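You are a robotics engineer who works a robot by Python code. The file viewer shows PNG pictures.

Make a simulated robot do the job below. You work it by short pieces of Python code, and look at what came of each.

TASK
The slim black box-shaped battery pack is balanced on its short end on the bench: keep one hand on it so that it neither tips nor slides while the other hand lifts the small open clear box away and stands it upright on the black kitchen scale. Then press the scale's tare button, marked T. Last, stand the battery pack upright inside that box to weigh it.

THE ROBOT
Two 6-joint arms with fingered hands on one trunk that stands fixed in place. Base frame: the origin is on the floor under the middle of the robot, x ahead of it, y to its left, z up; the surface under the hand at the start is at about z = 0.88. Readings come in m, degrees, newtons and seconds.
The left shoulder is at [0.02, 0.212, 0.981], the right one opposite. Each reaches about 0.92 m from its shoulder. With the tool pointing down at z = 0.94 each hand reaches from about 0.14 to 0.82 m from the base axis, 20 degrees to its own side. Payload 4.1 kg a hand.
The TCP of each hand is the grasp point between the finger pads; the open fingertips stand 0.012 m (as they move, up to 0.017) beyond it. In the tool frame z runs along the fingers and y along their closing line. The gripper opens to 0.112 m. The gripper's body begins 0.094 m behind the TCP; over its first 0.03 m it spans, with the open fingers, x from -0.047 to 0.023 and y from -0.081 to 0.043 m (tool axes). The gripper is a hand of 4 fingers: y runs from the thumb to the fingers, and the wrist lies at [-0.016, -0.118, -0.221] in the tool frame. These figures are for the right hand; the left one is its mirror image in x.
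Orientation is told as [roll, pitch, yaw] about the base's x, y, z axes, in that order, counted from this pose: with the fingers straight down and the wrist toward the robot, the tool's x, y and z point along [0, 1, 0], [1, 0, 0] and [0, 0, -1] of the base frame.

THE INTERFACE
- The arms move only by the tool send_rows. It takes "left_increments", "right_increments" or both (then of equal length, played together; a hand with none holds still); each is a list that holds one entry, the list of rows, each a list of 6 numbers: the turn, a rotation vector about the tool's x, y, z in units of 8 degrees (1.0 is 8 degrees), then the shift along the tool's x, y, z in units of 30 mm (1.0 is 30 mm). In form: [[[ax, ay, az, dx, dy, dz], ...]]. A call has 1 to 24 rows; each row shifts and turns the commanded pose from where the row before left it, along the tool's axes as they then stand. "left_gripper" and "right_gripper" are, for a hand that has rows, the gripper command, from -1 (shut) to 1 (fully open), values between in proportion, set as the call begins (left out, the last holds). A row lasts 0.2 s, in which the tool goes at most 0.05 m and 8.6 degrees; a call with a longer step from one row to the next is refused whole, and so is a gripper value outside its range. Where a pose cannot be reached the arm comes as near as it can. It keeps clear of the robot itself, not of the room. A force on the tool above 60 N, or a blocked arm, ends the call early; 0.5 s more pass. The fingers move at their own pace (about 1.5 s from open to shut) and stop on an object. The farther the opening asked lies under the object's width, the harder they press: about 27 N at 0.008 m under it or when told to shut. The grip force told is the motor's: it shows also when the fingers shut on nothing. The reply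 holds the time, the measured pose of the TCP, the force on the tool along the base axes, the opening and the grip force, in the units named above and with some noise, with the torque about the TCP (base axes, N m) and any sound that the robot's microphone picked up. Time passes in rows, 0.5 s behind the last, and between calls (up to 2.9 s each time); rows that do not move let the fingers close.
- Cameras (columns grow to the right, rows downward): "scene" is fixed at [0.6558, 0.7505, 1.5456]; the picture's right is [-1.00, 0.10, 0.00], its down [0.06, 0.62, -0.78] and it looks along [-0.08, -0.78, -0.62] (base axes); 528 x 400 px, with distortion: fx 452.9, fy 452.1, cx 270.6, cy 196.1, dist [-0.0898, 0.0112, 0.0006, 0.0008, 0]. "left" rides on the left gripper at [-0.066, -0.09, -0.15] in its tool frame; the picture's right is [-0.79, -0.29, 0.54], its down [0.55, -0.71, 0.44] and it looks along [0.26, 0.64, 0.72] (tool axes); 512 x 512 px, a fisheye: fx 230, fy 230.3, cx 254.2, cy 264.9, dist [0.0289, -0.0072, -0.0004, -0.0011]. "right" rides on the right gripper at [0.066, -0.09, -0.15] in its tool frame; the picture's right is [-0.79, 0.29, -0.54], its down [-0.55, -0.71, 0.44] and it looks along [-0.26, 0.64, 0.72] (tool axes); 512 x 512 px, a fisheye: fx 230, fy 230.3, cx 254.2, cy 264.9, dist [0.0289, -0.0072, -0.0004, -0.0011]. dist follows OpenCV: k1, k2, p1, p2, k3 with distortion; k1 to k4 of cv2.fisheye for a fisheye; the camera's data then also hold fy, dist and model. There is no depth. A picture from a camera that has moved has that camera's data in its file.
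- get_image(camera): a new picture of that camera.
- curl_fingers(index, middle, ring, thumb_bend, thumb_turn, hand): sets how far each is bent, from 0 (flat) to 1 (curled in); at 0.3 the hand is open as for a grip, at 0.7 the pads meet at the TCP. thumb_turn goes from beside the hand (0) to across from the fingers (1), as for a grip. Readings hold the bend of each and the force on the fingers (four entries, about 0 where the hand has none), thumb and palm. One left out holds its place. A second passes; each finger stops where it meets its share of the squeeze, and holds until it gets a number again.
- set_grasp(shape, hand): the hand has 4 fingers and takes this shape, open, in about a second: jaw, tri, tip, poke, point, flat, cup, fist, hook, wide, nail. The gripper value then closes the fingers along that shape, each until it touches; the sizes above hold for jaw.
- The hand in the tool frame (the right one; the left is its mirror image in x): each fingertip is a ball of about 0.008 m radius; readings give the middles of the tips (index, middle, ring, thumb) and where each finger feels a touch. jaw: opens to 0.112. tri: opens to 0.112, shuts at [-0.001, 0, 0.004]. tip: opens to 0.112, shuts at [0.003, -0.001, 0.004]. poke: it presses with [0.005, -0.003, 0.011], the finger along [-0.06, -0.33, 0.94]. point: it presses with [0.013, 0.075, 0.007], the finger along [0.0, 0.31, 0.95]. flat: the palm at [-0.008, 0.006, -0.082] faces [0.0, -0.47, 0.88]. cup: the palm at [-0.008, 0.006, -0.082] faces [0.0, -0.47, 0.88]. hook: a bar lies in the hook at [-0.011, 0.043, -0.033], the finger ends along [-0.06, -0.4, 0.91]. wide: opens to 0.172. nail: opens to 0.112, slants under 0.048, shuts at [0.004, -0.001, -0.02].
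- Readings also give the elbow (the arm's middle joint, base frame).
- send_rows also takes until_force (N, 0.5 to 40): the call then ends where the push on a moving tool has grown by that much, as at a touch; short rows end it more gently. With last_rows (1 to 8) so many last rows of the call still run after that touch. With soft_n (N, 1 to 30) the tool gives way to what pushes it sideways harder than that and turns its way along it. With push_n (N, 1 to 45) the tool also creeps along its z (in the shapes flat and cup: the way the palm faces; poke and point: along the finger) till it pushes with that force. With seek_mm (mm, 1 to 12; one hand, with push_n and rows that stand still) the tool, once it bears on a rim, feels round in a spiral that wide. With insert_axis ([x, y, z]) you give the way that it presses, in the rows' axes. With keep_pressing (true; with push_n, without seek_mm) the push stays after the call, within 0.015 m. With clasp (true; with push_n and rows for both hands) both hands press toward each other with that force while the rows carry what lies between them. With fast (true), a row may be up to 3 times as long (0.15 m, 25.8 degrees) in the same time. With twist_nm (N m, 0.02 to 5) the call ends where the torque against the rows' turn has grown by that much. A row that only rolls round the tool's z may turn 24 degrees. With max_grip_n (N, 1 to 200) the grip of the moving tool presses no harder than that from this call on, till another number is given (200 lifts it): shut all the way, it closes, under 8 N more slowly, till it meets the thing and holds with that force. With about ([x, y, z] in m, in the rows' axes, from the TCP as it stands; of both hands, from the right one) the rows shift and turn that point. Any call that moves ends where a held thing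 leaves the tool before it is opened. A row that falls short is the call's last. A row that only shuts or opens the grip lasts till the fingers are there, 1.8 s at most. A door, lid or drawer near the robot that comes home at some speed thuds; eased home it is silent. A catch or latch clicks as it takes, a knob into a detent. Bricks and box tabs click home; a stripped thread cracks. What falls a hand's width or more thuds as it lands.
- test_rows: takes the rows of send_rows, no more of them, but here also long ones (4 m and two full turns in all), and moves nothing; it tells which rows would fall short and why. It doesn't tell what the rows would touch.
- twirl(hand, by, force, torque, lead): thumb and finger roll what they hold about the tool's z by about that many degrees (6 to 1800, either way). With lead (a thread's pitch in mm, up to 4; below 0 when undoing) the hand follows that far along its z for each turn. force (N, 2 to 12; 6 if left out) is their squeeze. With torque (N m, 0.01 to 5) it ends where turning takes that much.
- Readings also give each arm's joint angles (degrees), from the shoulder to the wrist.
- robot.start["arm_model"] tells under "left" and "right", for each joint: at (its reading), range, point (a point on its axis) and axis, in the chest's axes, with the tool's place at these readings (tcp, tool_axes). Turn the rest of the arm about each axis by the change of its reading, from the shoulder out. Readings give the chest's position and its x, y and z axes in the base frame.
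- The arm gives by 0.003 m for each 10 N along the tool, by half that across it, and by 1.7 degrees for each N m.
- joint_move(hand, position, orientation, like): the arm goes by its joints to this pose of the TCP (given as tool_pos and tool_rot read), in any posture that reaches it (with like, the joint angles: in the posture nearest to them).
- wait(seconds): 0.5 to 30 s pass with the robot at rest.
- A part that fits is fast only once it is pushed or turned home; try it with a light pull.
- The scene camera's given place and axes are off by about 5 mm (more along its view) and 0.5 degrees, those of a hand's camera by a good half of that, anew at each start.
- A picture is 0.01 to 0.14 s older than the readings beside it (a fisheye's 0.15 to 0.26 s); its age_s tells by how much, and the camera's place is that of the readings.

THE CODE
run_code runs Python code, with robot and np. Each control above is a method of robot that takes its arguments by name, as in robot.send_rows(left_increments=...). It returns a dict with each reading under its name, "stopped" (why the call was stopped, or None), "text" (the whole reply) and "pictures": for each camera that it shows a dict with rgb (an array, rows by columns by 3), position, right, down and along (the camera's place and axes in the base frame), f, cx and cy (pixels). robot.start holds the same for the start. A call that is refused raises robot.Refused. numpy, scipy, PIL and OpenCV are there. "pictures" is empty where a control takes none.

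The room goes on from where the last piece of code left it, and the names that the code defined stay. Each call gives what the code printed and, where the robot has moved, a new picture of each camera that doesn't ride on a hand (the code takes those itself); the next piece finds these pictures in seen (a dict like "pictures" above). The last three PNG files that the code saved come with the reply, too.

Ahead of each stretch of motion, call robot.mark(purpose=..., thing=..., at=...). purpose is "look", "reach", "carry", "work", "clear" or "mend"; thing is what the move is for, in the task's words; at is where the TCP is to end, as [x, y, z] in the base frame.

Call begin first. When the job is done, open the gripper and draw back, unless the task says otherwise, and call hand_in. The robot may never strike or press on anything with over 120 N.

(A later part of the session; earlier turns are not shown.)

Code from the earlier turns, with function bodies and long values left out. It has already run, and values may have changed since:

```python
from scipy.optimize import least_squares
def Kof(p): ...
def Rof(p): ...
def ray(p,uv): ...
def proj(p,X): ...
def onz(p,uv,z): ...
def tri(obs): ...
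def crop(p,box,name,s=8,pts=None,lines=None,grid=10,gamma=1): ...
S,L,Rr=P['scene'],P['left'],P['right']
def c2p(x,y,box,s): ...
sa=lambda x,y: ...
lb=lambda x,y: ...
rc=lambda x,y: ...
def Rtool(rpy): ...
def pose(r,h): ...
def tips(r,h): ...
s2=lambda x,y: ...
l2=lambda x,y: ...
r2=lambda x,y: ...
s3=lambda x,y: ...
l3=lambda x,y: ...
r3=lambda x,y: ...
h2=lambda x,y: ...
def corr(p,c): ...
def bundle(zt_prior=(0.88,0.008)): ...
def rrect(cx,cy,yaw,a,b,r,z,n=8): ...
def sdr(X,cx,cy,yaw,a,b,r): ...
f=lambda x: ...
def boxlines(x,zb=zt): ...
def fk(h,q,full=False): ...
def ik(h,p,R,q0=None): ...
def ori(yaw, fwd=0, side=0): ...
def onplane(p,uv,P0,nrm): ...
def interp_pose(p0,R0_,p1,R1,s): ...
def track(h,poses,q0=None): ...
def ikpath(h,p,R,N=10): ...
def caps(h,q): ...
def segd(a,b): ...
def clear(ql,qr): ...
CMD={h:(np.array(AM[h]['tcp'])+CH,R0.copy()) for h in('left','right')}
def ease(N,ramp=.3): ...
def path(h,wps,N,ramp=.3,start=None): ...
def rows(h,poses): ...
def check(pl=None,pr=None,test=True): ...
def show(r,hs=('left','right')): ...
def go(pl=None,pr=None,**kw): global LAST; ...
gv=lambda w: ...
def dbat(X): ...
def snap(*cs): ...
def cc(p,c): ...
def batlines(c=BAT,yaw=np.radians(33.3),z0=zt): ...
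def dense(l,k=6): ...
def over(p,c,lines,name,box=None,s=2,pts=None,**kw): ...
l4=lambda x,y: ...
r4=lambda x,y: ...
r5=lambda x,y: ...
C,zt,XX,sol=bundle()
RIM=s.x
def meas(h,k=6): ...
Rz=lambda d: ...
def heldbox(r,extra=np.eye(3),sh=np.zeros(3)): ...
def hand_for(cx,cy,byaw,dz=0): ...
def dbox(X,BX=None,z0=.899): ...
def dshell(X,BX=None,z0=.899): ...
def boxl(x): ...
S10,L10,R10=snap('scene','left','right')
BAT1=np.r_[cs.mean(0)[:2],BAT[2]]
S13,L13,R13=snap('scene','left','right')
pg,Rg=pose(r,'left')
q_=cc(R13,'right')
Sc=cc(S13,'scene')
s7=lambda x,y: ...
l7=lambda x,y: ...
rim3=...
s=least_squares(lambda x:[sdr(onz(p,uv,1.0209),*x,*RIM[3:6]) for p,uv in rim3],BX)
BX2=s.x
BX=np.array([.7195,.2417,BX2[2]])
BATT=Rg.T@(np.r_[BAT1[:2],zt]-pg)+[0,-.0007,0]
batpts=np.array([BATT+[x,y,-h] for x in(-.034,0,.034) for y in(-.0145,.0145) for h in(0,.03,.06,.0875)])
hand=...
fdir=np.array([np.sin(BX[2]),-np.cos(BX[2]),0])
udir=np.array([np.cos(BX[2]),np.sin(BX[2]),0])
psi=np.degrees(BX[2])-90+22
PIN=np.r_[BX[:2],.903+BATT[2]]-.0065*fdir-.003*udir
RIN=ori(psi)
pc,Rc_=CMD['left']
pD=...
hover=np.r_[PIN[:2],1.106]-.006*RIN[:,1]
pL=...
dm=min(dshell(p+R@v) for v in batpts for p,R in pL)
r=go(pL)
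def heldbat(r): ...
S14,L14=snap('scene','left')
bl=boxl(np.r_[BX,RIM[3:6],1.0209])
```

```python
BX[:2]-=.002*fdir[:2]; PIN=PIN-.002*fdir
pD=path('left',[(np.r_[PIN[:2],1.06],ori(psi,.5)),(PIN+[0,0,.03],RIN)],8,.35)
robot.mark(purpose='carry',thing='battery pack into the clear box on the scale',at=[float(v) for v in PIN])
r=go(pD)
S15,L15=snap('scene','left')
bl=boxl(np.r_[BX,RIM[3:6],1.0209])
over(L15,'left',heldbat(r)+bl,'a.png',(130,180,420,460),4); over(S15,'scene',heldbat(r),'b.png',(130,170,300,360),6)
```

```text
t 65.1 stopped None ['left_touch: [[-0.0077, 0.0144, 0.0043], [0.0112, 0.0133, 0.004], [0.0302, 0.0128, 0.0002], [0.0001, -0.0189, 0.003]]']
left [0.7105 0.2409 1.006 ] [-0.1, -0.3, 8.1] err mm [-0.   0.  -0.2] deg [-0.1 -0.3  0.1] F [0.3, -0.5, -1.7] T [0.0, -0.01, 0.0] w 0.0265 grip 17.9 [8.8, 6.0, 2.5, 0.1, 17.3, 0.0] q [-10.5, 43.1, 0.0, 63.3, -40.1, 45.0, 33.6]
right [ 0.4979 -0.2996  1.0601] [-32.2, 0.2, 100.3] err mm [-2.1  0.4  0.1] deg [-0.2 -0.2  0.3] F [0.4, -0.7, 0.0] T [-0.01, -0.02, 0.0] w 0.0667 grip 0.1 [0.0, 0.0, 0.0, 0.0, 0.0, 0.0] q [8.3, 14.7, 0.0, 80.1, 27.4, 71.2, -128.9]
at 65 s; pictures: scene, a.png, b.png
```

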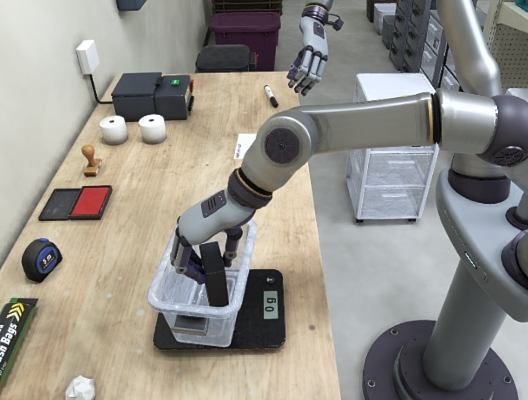

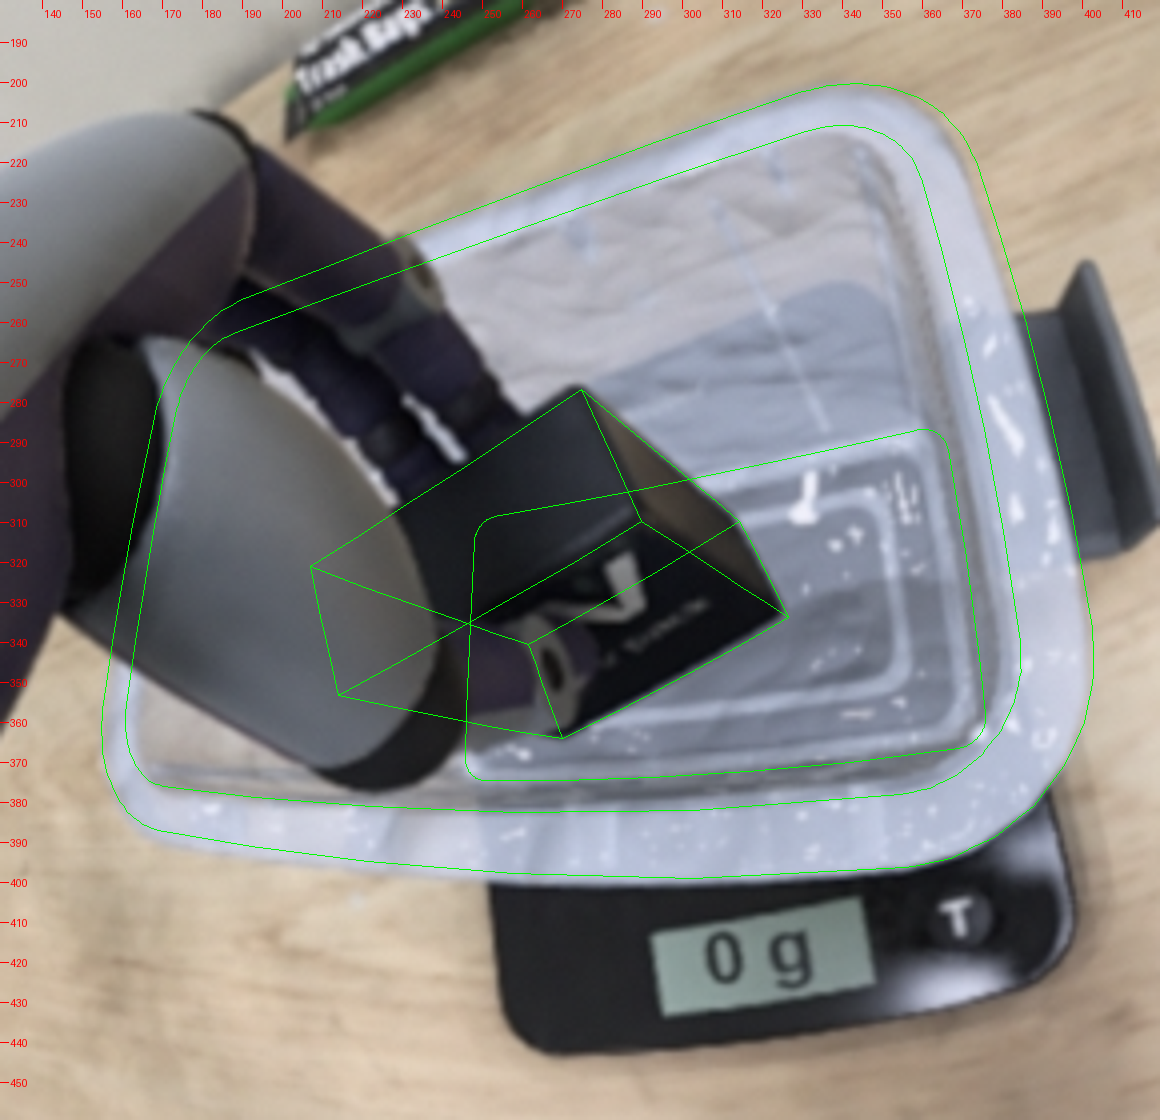

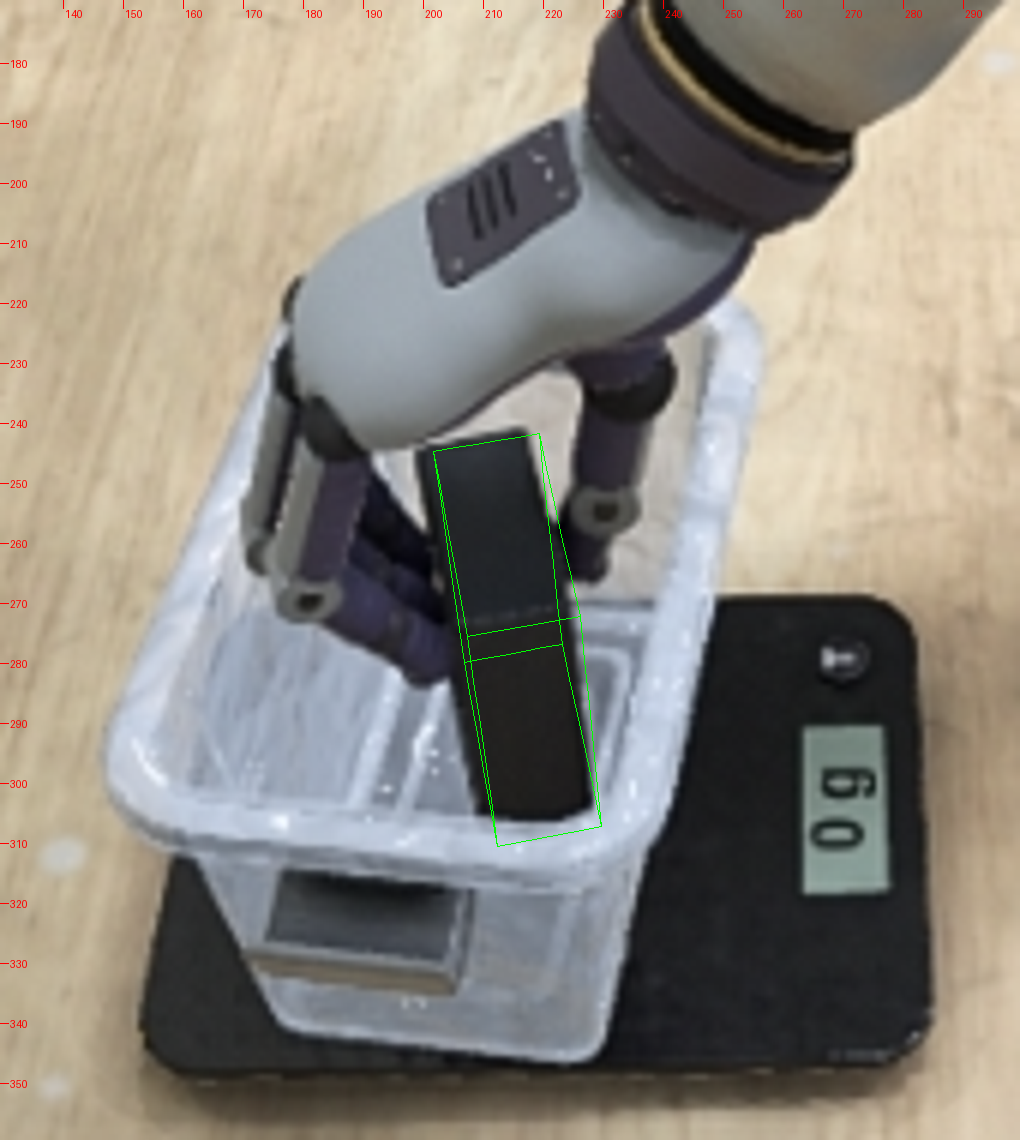

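```python
pc,Rc_=CMD['left']
dz=np.cumsum([.003,.005,.005,.005,.004,.003]+[.001]*11)
pL=[(pc+.0008*fdir*min(1,d/.01)-[0,0,d],Rc_) for d in dz]
r=go(pL,until_force=2.5) if True else None
S16,L16=snap('scene','left')
over(L16,'left',heldbat(r),'a.png',(130,170,420,460),4); over(S16,'scene',[],'b.png',(130,190,300,360),6)
```

```text
t 68.5 stopped stopped in row 15 (left hand): the force on the tool changed by as much as was asked; the commanded pose now lies on the row's line, as far along as the tool got ['left_touch: [[-0.0087, 0.0143, 0.0048], [0.011, 0.0128, 0.004], [0.0298, 0.013, -0.0002], [0.0002, -0.019, 0.0032]]']
left [0.7123 0.2411 0.9758] [-0.1, -0.3, 8.1] err mm [1.  0.4 5.6] deg [-0.1 -0.3  0.1] F [0.3, 0.4, -0.9] T [-0.01, -0.02, -0.02] w 0.0265 grip 18.6 [9.0, 6.0, 2.5, 0.1, 17.5, 0.0] q [-9.2, 43.4, 0.0, 68.9, -43.8, 39.8, 38.1]
right [ 0.4979 -0.2996  1.0601] [-32.2, 0.2, 100.3] err mm [-2.1  0.4  0.1] deg [-0.2 -0.2  0.3] F [-0.2, 0.1, -0.7] T [-0.01, -0.04, 0.02] w 0.0667 grip 0.1 [0.0, 0.1, 0.1, 0.0, 0.1, 0.0] q [8.3, 14.7, 0.0, 80.1, 27.4, 71.2, -128.9]
time_s: 68.5
left_tool_pos: [0.7123, 0.2411, 0.9758]
left_tool_rot: [-0.1, -0.3, 8.1]
left_wrist_force: [0.3, 0.4, -0.9]
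left_ft_torque: [-0.01, -0.02, -0.02]
left_gripper_width: 0.0265
left_grasp_force: 18.6
left_shape: jaw
left_bend: [0.62, 0.63, 0.63, 0.58, 1.0]
left_finger forces: [9.0, 6.0, 2.5, 0.1, 17.5, 0.0]
left_fingertips: [[-0.0074, 0.0183, 0.003], [0.011, 0.019, 0.004], [0.0301, 0.0182, -0.0005], [0.0001, -0.0237, 0.0031]]
left_touch: [[-0.0087, 0.0143, 0.0048], [0.011, 0.0128, 0.004], [0.0298, 0.013, -0.0002], [0.0002, -0.019, 0.0032]]
left_joint angles: [-9.2, 43.4, 0.0, 68.9, -43.8, 39.8, 38.1]
left_elbow: [0.298, 0.2553, 1.2259]
right_tool_pos: [0.4979, -0.2996, 1.0601]
right_tool_rot: [-32.2, 0.2, 100.3]
right_wrist_force: [-0.2, 0.1, -0.7]
right_ft_torque: [-0.01, -0.04, 0.02]
right_gripper_width: 0.0667
right_grasp_force: 0.1
right_shape: jaw
right_bend: [0.45, 0.45, 0.45, 0.48, 0.99]
right_finger forces: [0.0, 0.1, 0.1, 0.0, 0.1, 0.0]
right_fingertips: [[0.0093, 0.042, 0.0036], [-0.0107, 0.0421, 0.0046], [-0.0318, 0.0431, 0.0008], [-0.0001, -0.0433, 0.0027]]
right_joint angles: [8.3, 14.7, 0.0, 80.1, 27.4, 71.2, -128.9]
right_elbow: [0.1466, -0.3513, 1.3035]
left joints allow a turn about the tool's z of: [40.0, -50.0]
chest position: [0.0009, 0.0001, 0.9796]
chest axes: [[1.0, 0.0, 0.0], [0.0, 1.0, 0.0], [0.0, 0.0, 1.0]]
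stopped in row 15 (left hand): the force on the tool changed by as much as was asked; the commanded pose now lies on the row's line, as far along as the tool got
at 69 s; pictures: scene, a.png, b.png
```

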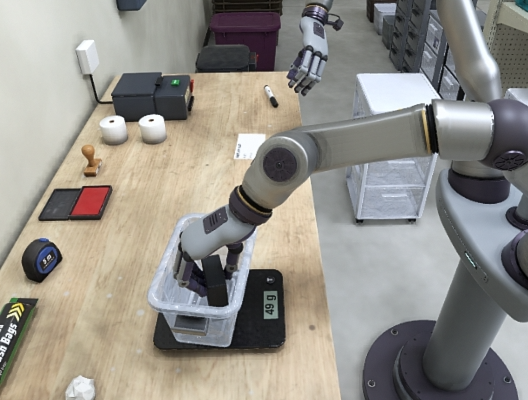

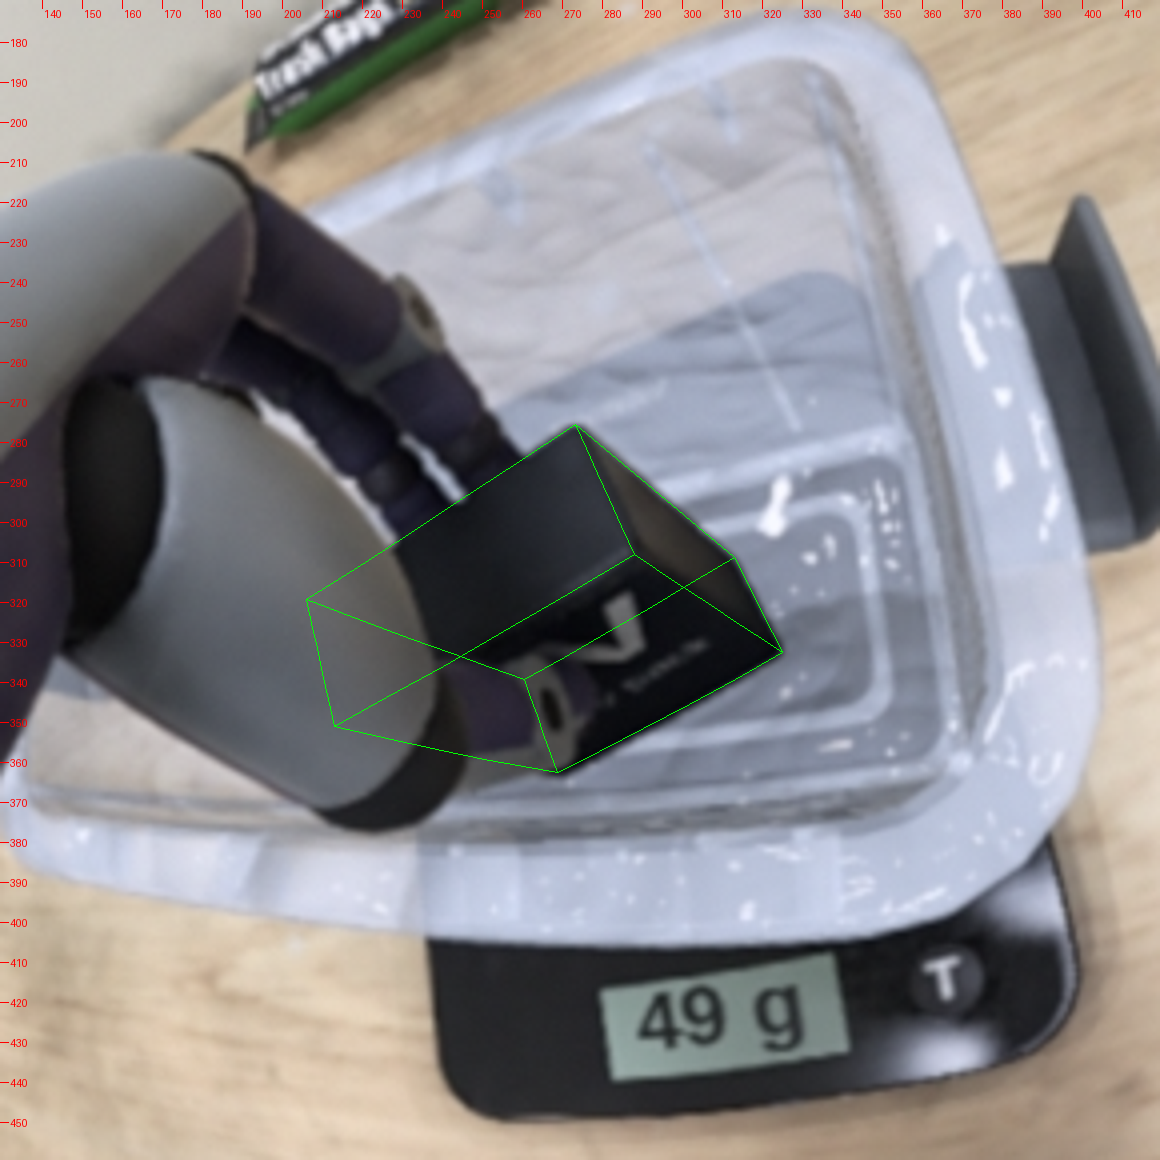

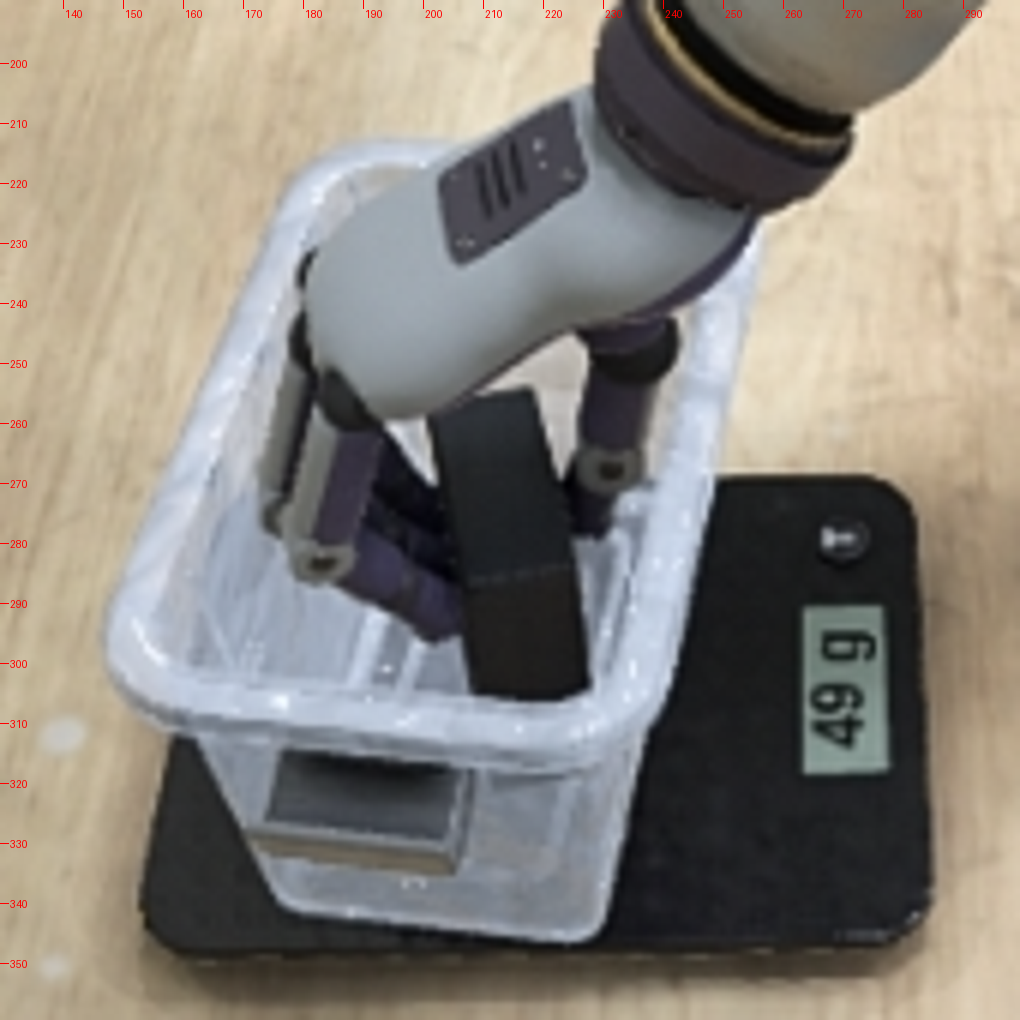

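```python
CMD['left']=(np.r_[CMD['left'][0][:2],.9757],Rc_)
out=np.array([.56,.26,1.13])
robot.mark(purpose='clear',thing='battery pack',at=[float(v) for v in out])
r=go([CMD['left']],left_gripper=gv(.038)); print(r['left_fingertips'])
pc=CMD['left'][0]
pL=path('left',[(pc+[0,0,.035],Rc_),(pc+[-.006,0,.075],ori(psi,2)),(pc+[-.06,.006,.125],ori(5,3)),(out,ori(0,0))],16,.3)
check(pL)
hand2=np.vstack([hand+np.c_[np.zeros(7),np.sign(hand[:,1])*.004,np.zeros(7)],[[-.008,.027,.004],[.011,.027,.004],[.03,.027,0],[0,-.028,.003]]])
print([round(min(dshell(p+R@v) for v in hand2)-.0095,3) for p,R in pL])
S17,L17=snap('scene','left')
over(L17,'left',heldbat(r),'a.png',(130,170,420,460),4); over(S17,'scene',[],'b.png',(130,190,300,360),6)
```

```text
t 69.9 stopped None []
left [0.7122 0.241  0.9757] [-0.1, -0.3, 8.1] err mm [0.9 0.3 0. ] deg [-0.1 -0.3  0.1] F [-0.8, -0.4, 0.3] T [-0.02, -0.02, 0.03] w 0.0376 grip 0.0 [0.1, 0.1, 0.0, 0.1, 0.1, 0.1] q [-9.2, 43.3, 0.0, 69.0, -43.9, 39.8, 38.1]
right [ 0.4979 -0.2996  1.0601] [-32.2, 0.2, 100.3] err mm [-2.1  0.4  0.1] deg [-0.2 -0.2  0.3] F [-0.6, -0.2, 0.7] T [-0.01, 0.0, -0.02] w 0.0667 grip 0.1 [0.0, 0.1, 0.0, 0.0, 0.0, 0.1] q [8.3, 14.7, 0.0, 80.1, 27.4, 71.2, -128.9]
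[[-0.0078, 0.0258, 0.0045], [0.0105, 0.0268, 0.0037], [0.0314, 0.0262, 0.0002], [0.0004, -0.0277, 0.0034]]
left max turn 1.2 shift 0.021 ikerr 0.0000 dq 4 minelbow 60 [-16.  16.   0.  84. -33.  52.  24.]
clear (np.float64(0.314), 'upper', 'upper')
every row is in reach
left fingertips at the last pose, as now bent (base frame): [[0.587, 0.253, 1.126], [0.587, 0.272, 1.126], [0.588, 0.292, 1.13], [0.533, 0.261, 1.127]]
[np.float64(0.003), np.float64(0.004), np.float64(0.005), np.float64(0.012), np.float64(0.017), np.float64(0.026), np.float64(0.037), np.float64(0.051), np.float64(0.064), np.float64(0.072), np.float64(0.08), np.float64(0.087), np.float64(0.096), np.float64(0.104), np.float64(0.109), np.float64(0.111)]
at 70 s; pictures: scene, a.png, b.png
```

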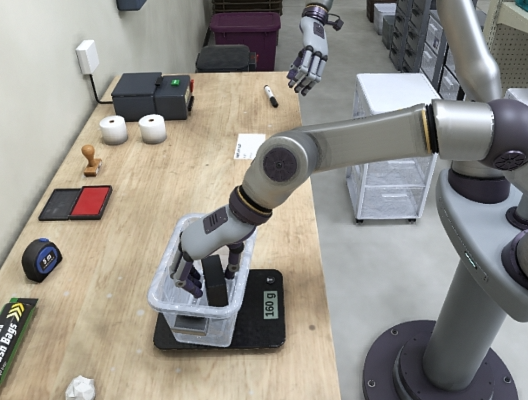

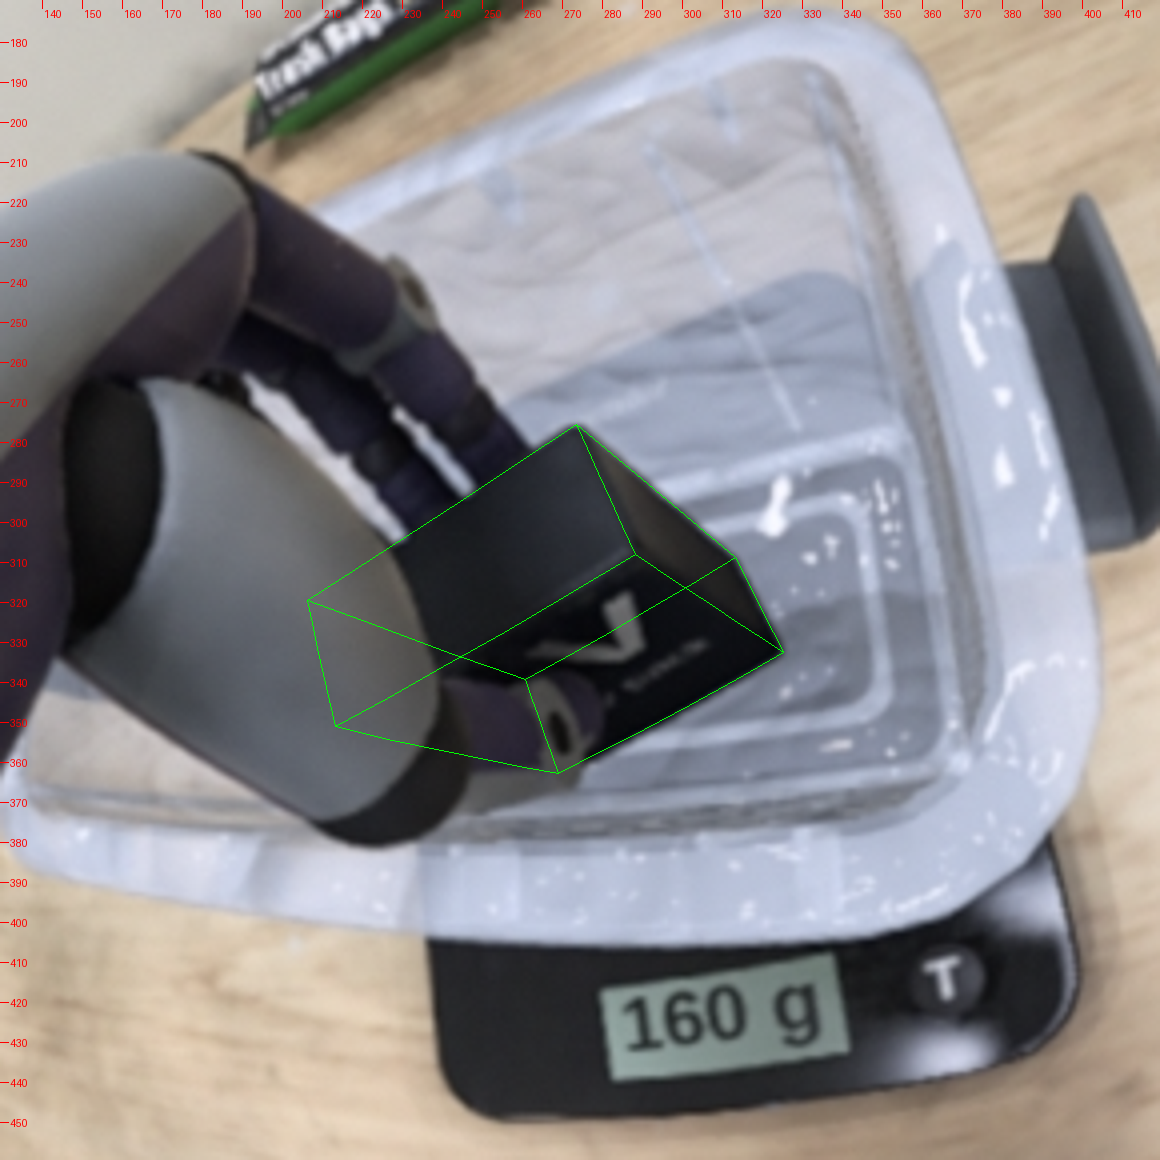

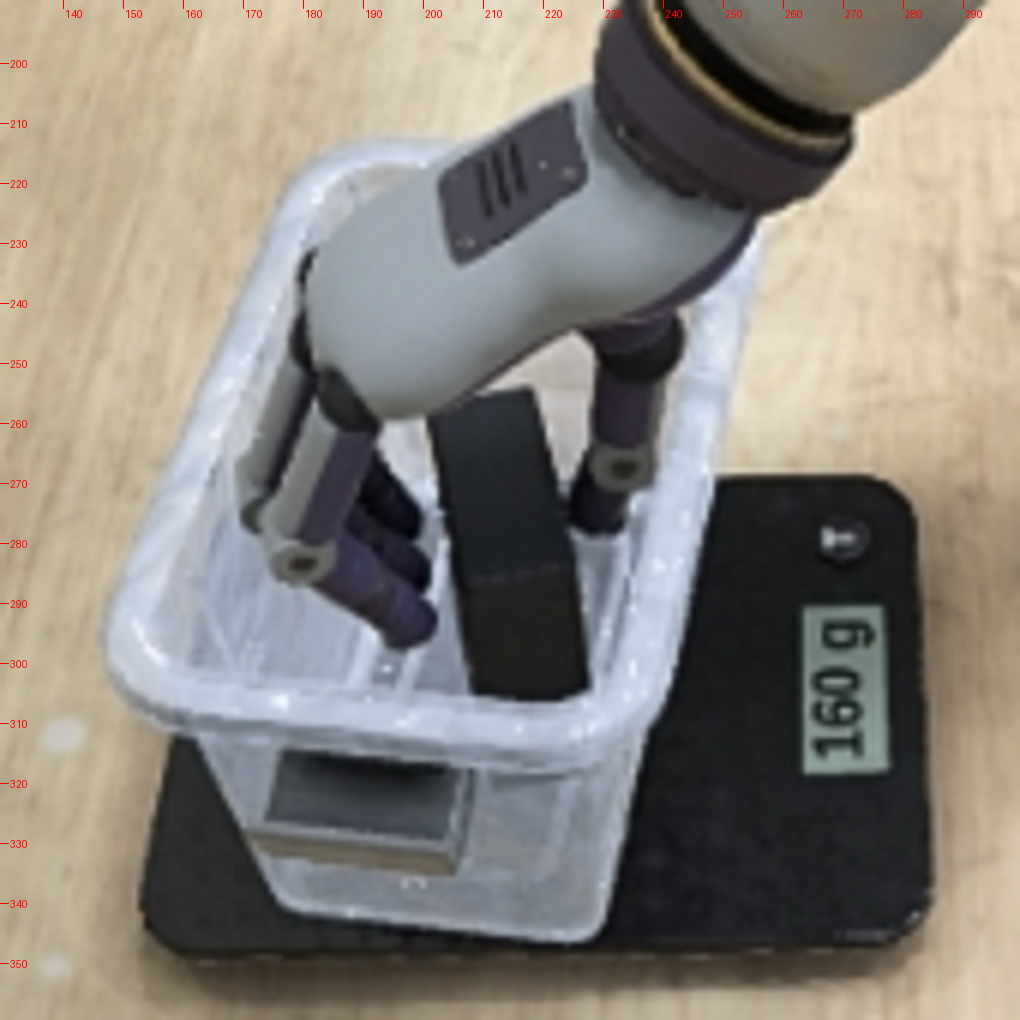

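```python
pL=path('left',[(pc+[-.001,0,.035],Rc_),(pc+[-.006,0,.08],ori(psi,2))],7,.4)
r=go(pL)
if not r['stopped']:
    pL=path('left',[(pc+[-.06,.006,.125],ori(5,2)),(out,ori(0,0))],9,.35)
    r=go(pL,left_gripper=1)
S18,L18=snap('scene','left')
over(L18,'left',[],'a.png'); over(S18,'scene',[],'b.png')
print(np.abs(S18['rgb'].astype(int)-S['rgb']).max(2)[60:400,0:140].mean())
```

```text
t 71.7 stopped None []
left [0.706  0.2395 1.056 ] [0.1, -1.8, 8.1] err mm [ 0.7 -1.2  0.3] deg [0.1 0.2 0.2] F [0.7, -0.5, 0.2] T [-0.01, 0.0, 0.01] w 0.0377 grip 0.1 [0.0, 0.1, 0.0, 0.0, 0.1, 0.0] q [-12.6, 41.4, 0.0, 57.9, -38.2, 50.6, 30.4]
right [ 0.4979 -0.2996  1.0601] [-32.2, 0.2, 100.3] err mm [-2.1  0.4  0.1] deg [-0.2 -0.2  0.3] F [0.5, 0.1, -0.4] T [0.06, 0.01, -0.03] w 0.0667 grip 0.2 [0.0, 0.0, 0.1, 0.1, 0.1, 0.1] q [8.3, 14.7, 0.0, 80.1, 27.4, 71.2, -128.9]
t 73.9 stopped None []
left [0.5604 0.2604 1.1313] [0.0, 0.0, 0.2] err mm [0.4 0.4 1.3] deg [-0.   0.   0.2] F [0.2, -0.3, -0.6] T [-0.03, -0.01, 0.0] w 0.1118 grip 0.1 [0.1, 0.0, 0.0, 0.0, 0.0, 0.0] q [-16.0, 15.6, 0.0, 84.1, -33.5, 51.6, 23.8]
right [ 0.4979 -0.2996  1.06  ] [-32.2, 0.2, 100.3] err mm [-2.1  0.4  0. ] deg [-0.2 -0.2  0.3] F [-0.4, -0.1, -0.2] T [-0.02, 0.0, 0.02] w 0.0667 grip 0.1 [0.0, 0.1, 0.0, 0.0, 0.0, 0.0] q [8.3, 14.7, 0.0, 80.1, 27.4, 71.2, -128.9]
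7.439936974789916
at 74 s; pictures: scene, a.png, b.png
```

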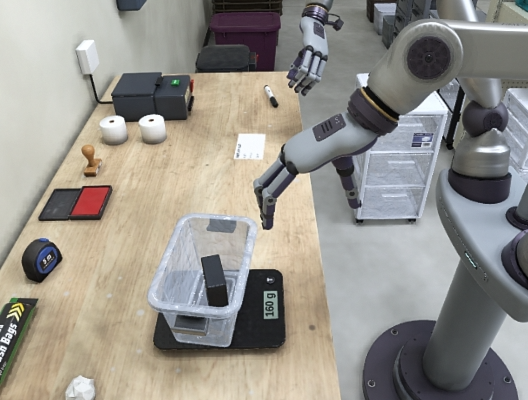

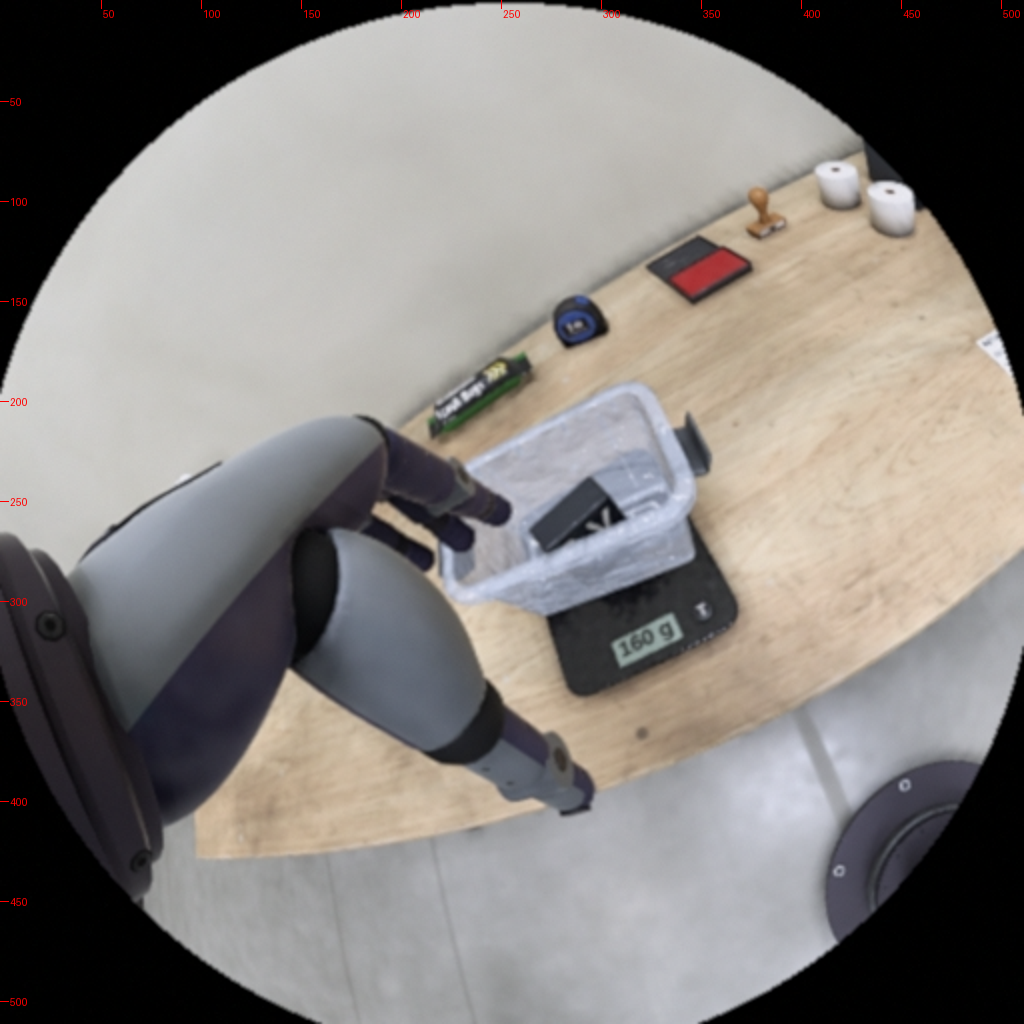

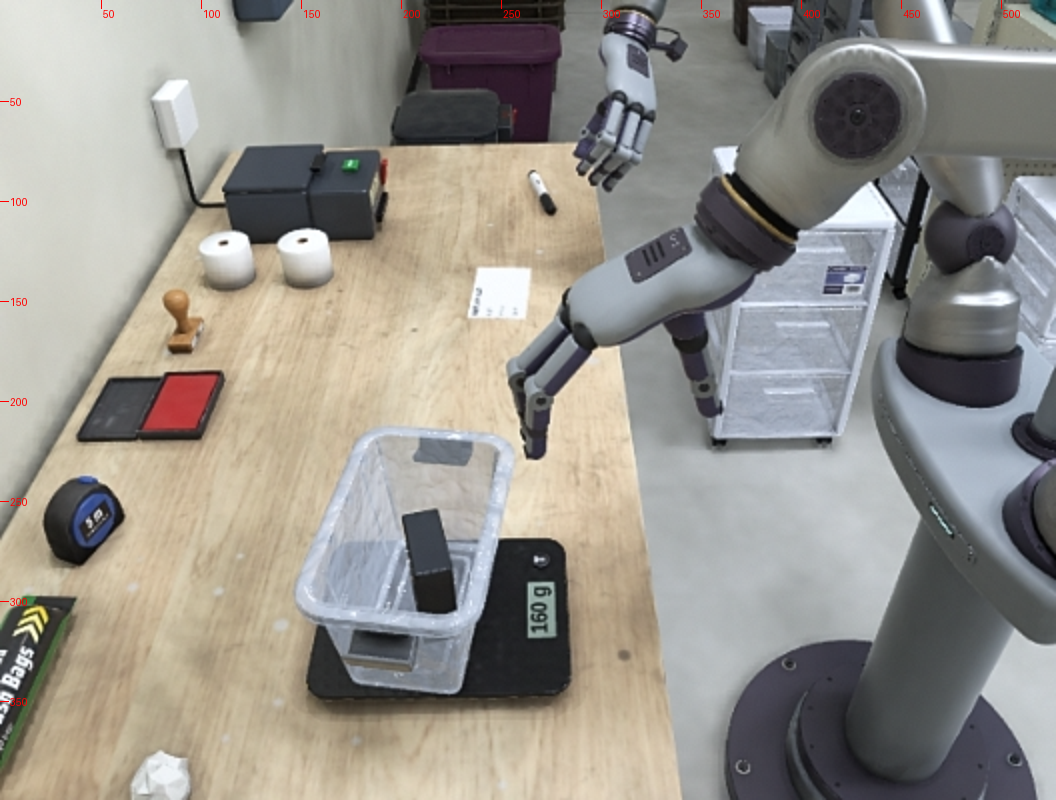

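Request:
hand_in()

```text
Handed in.
```

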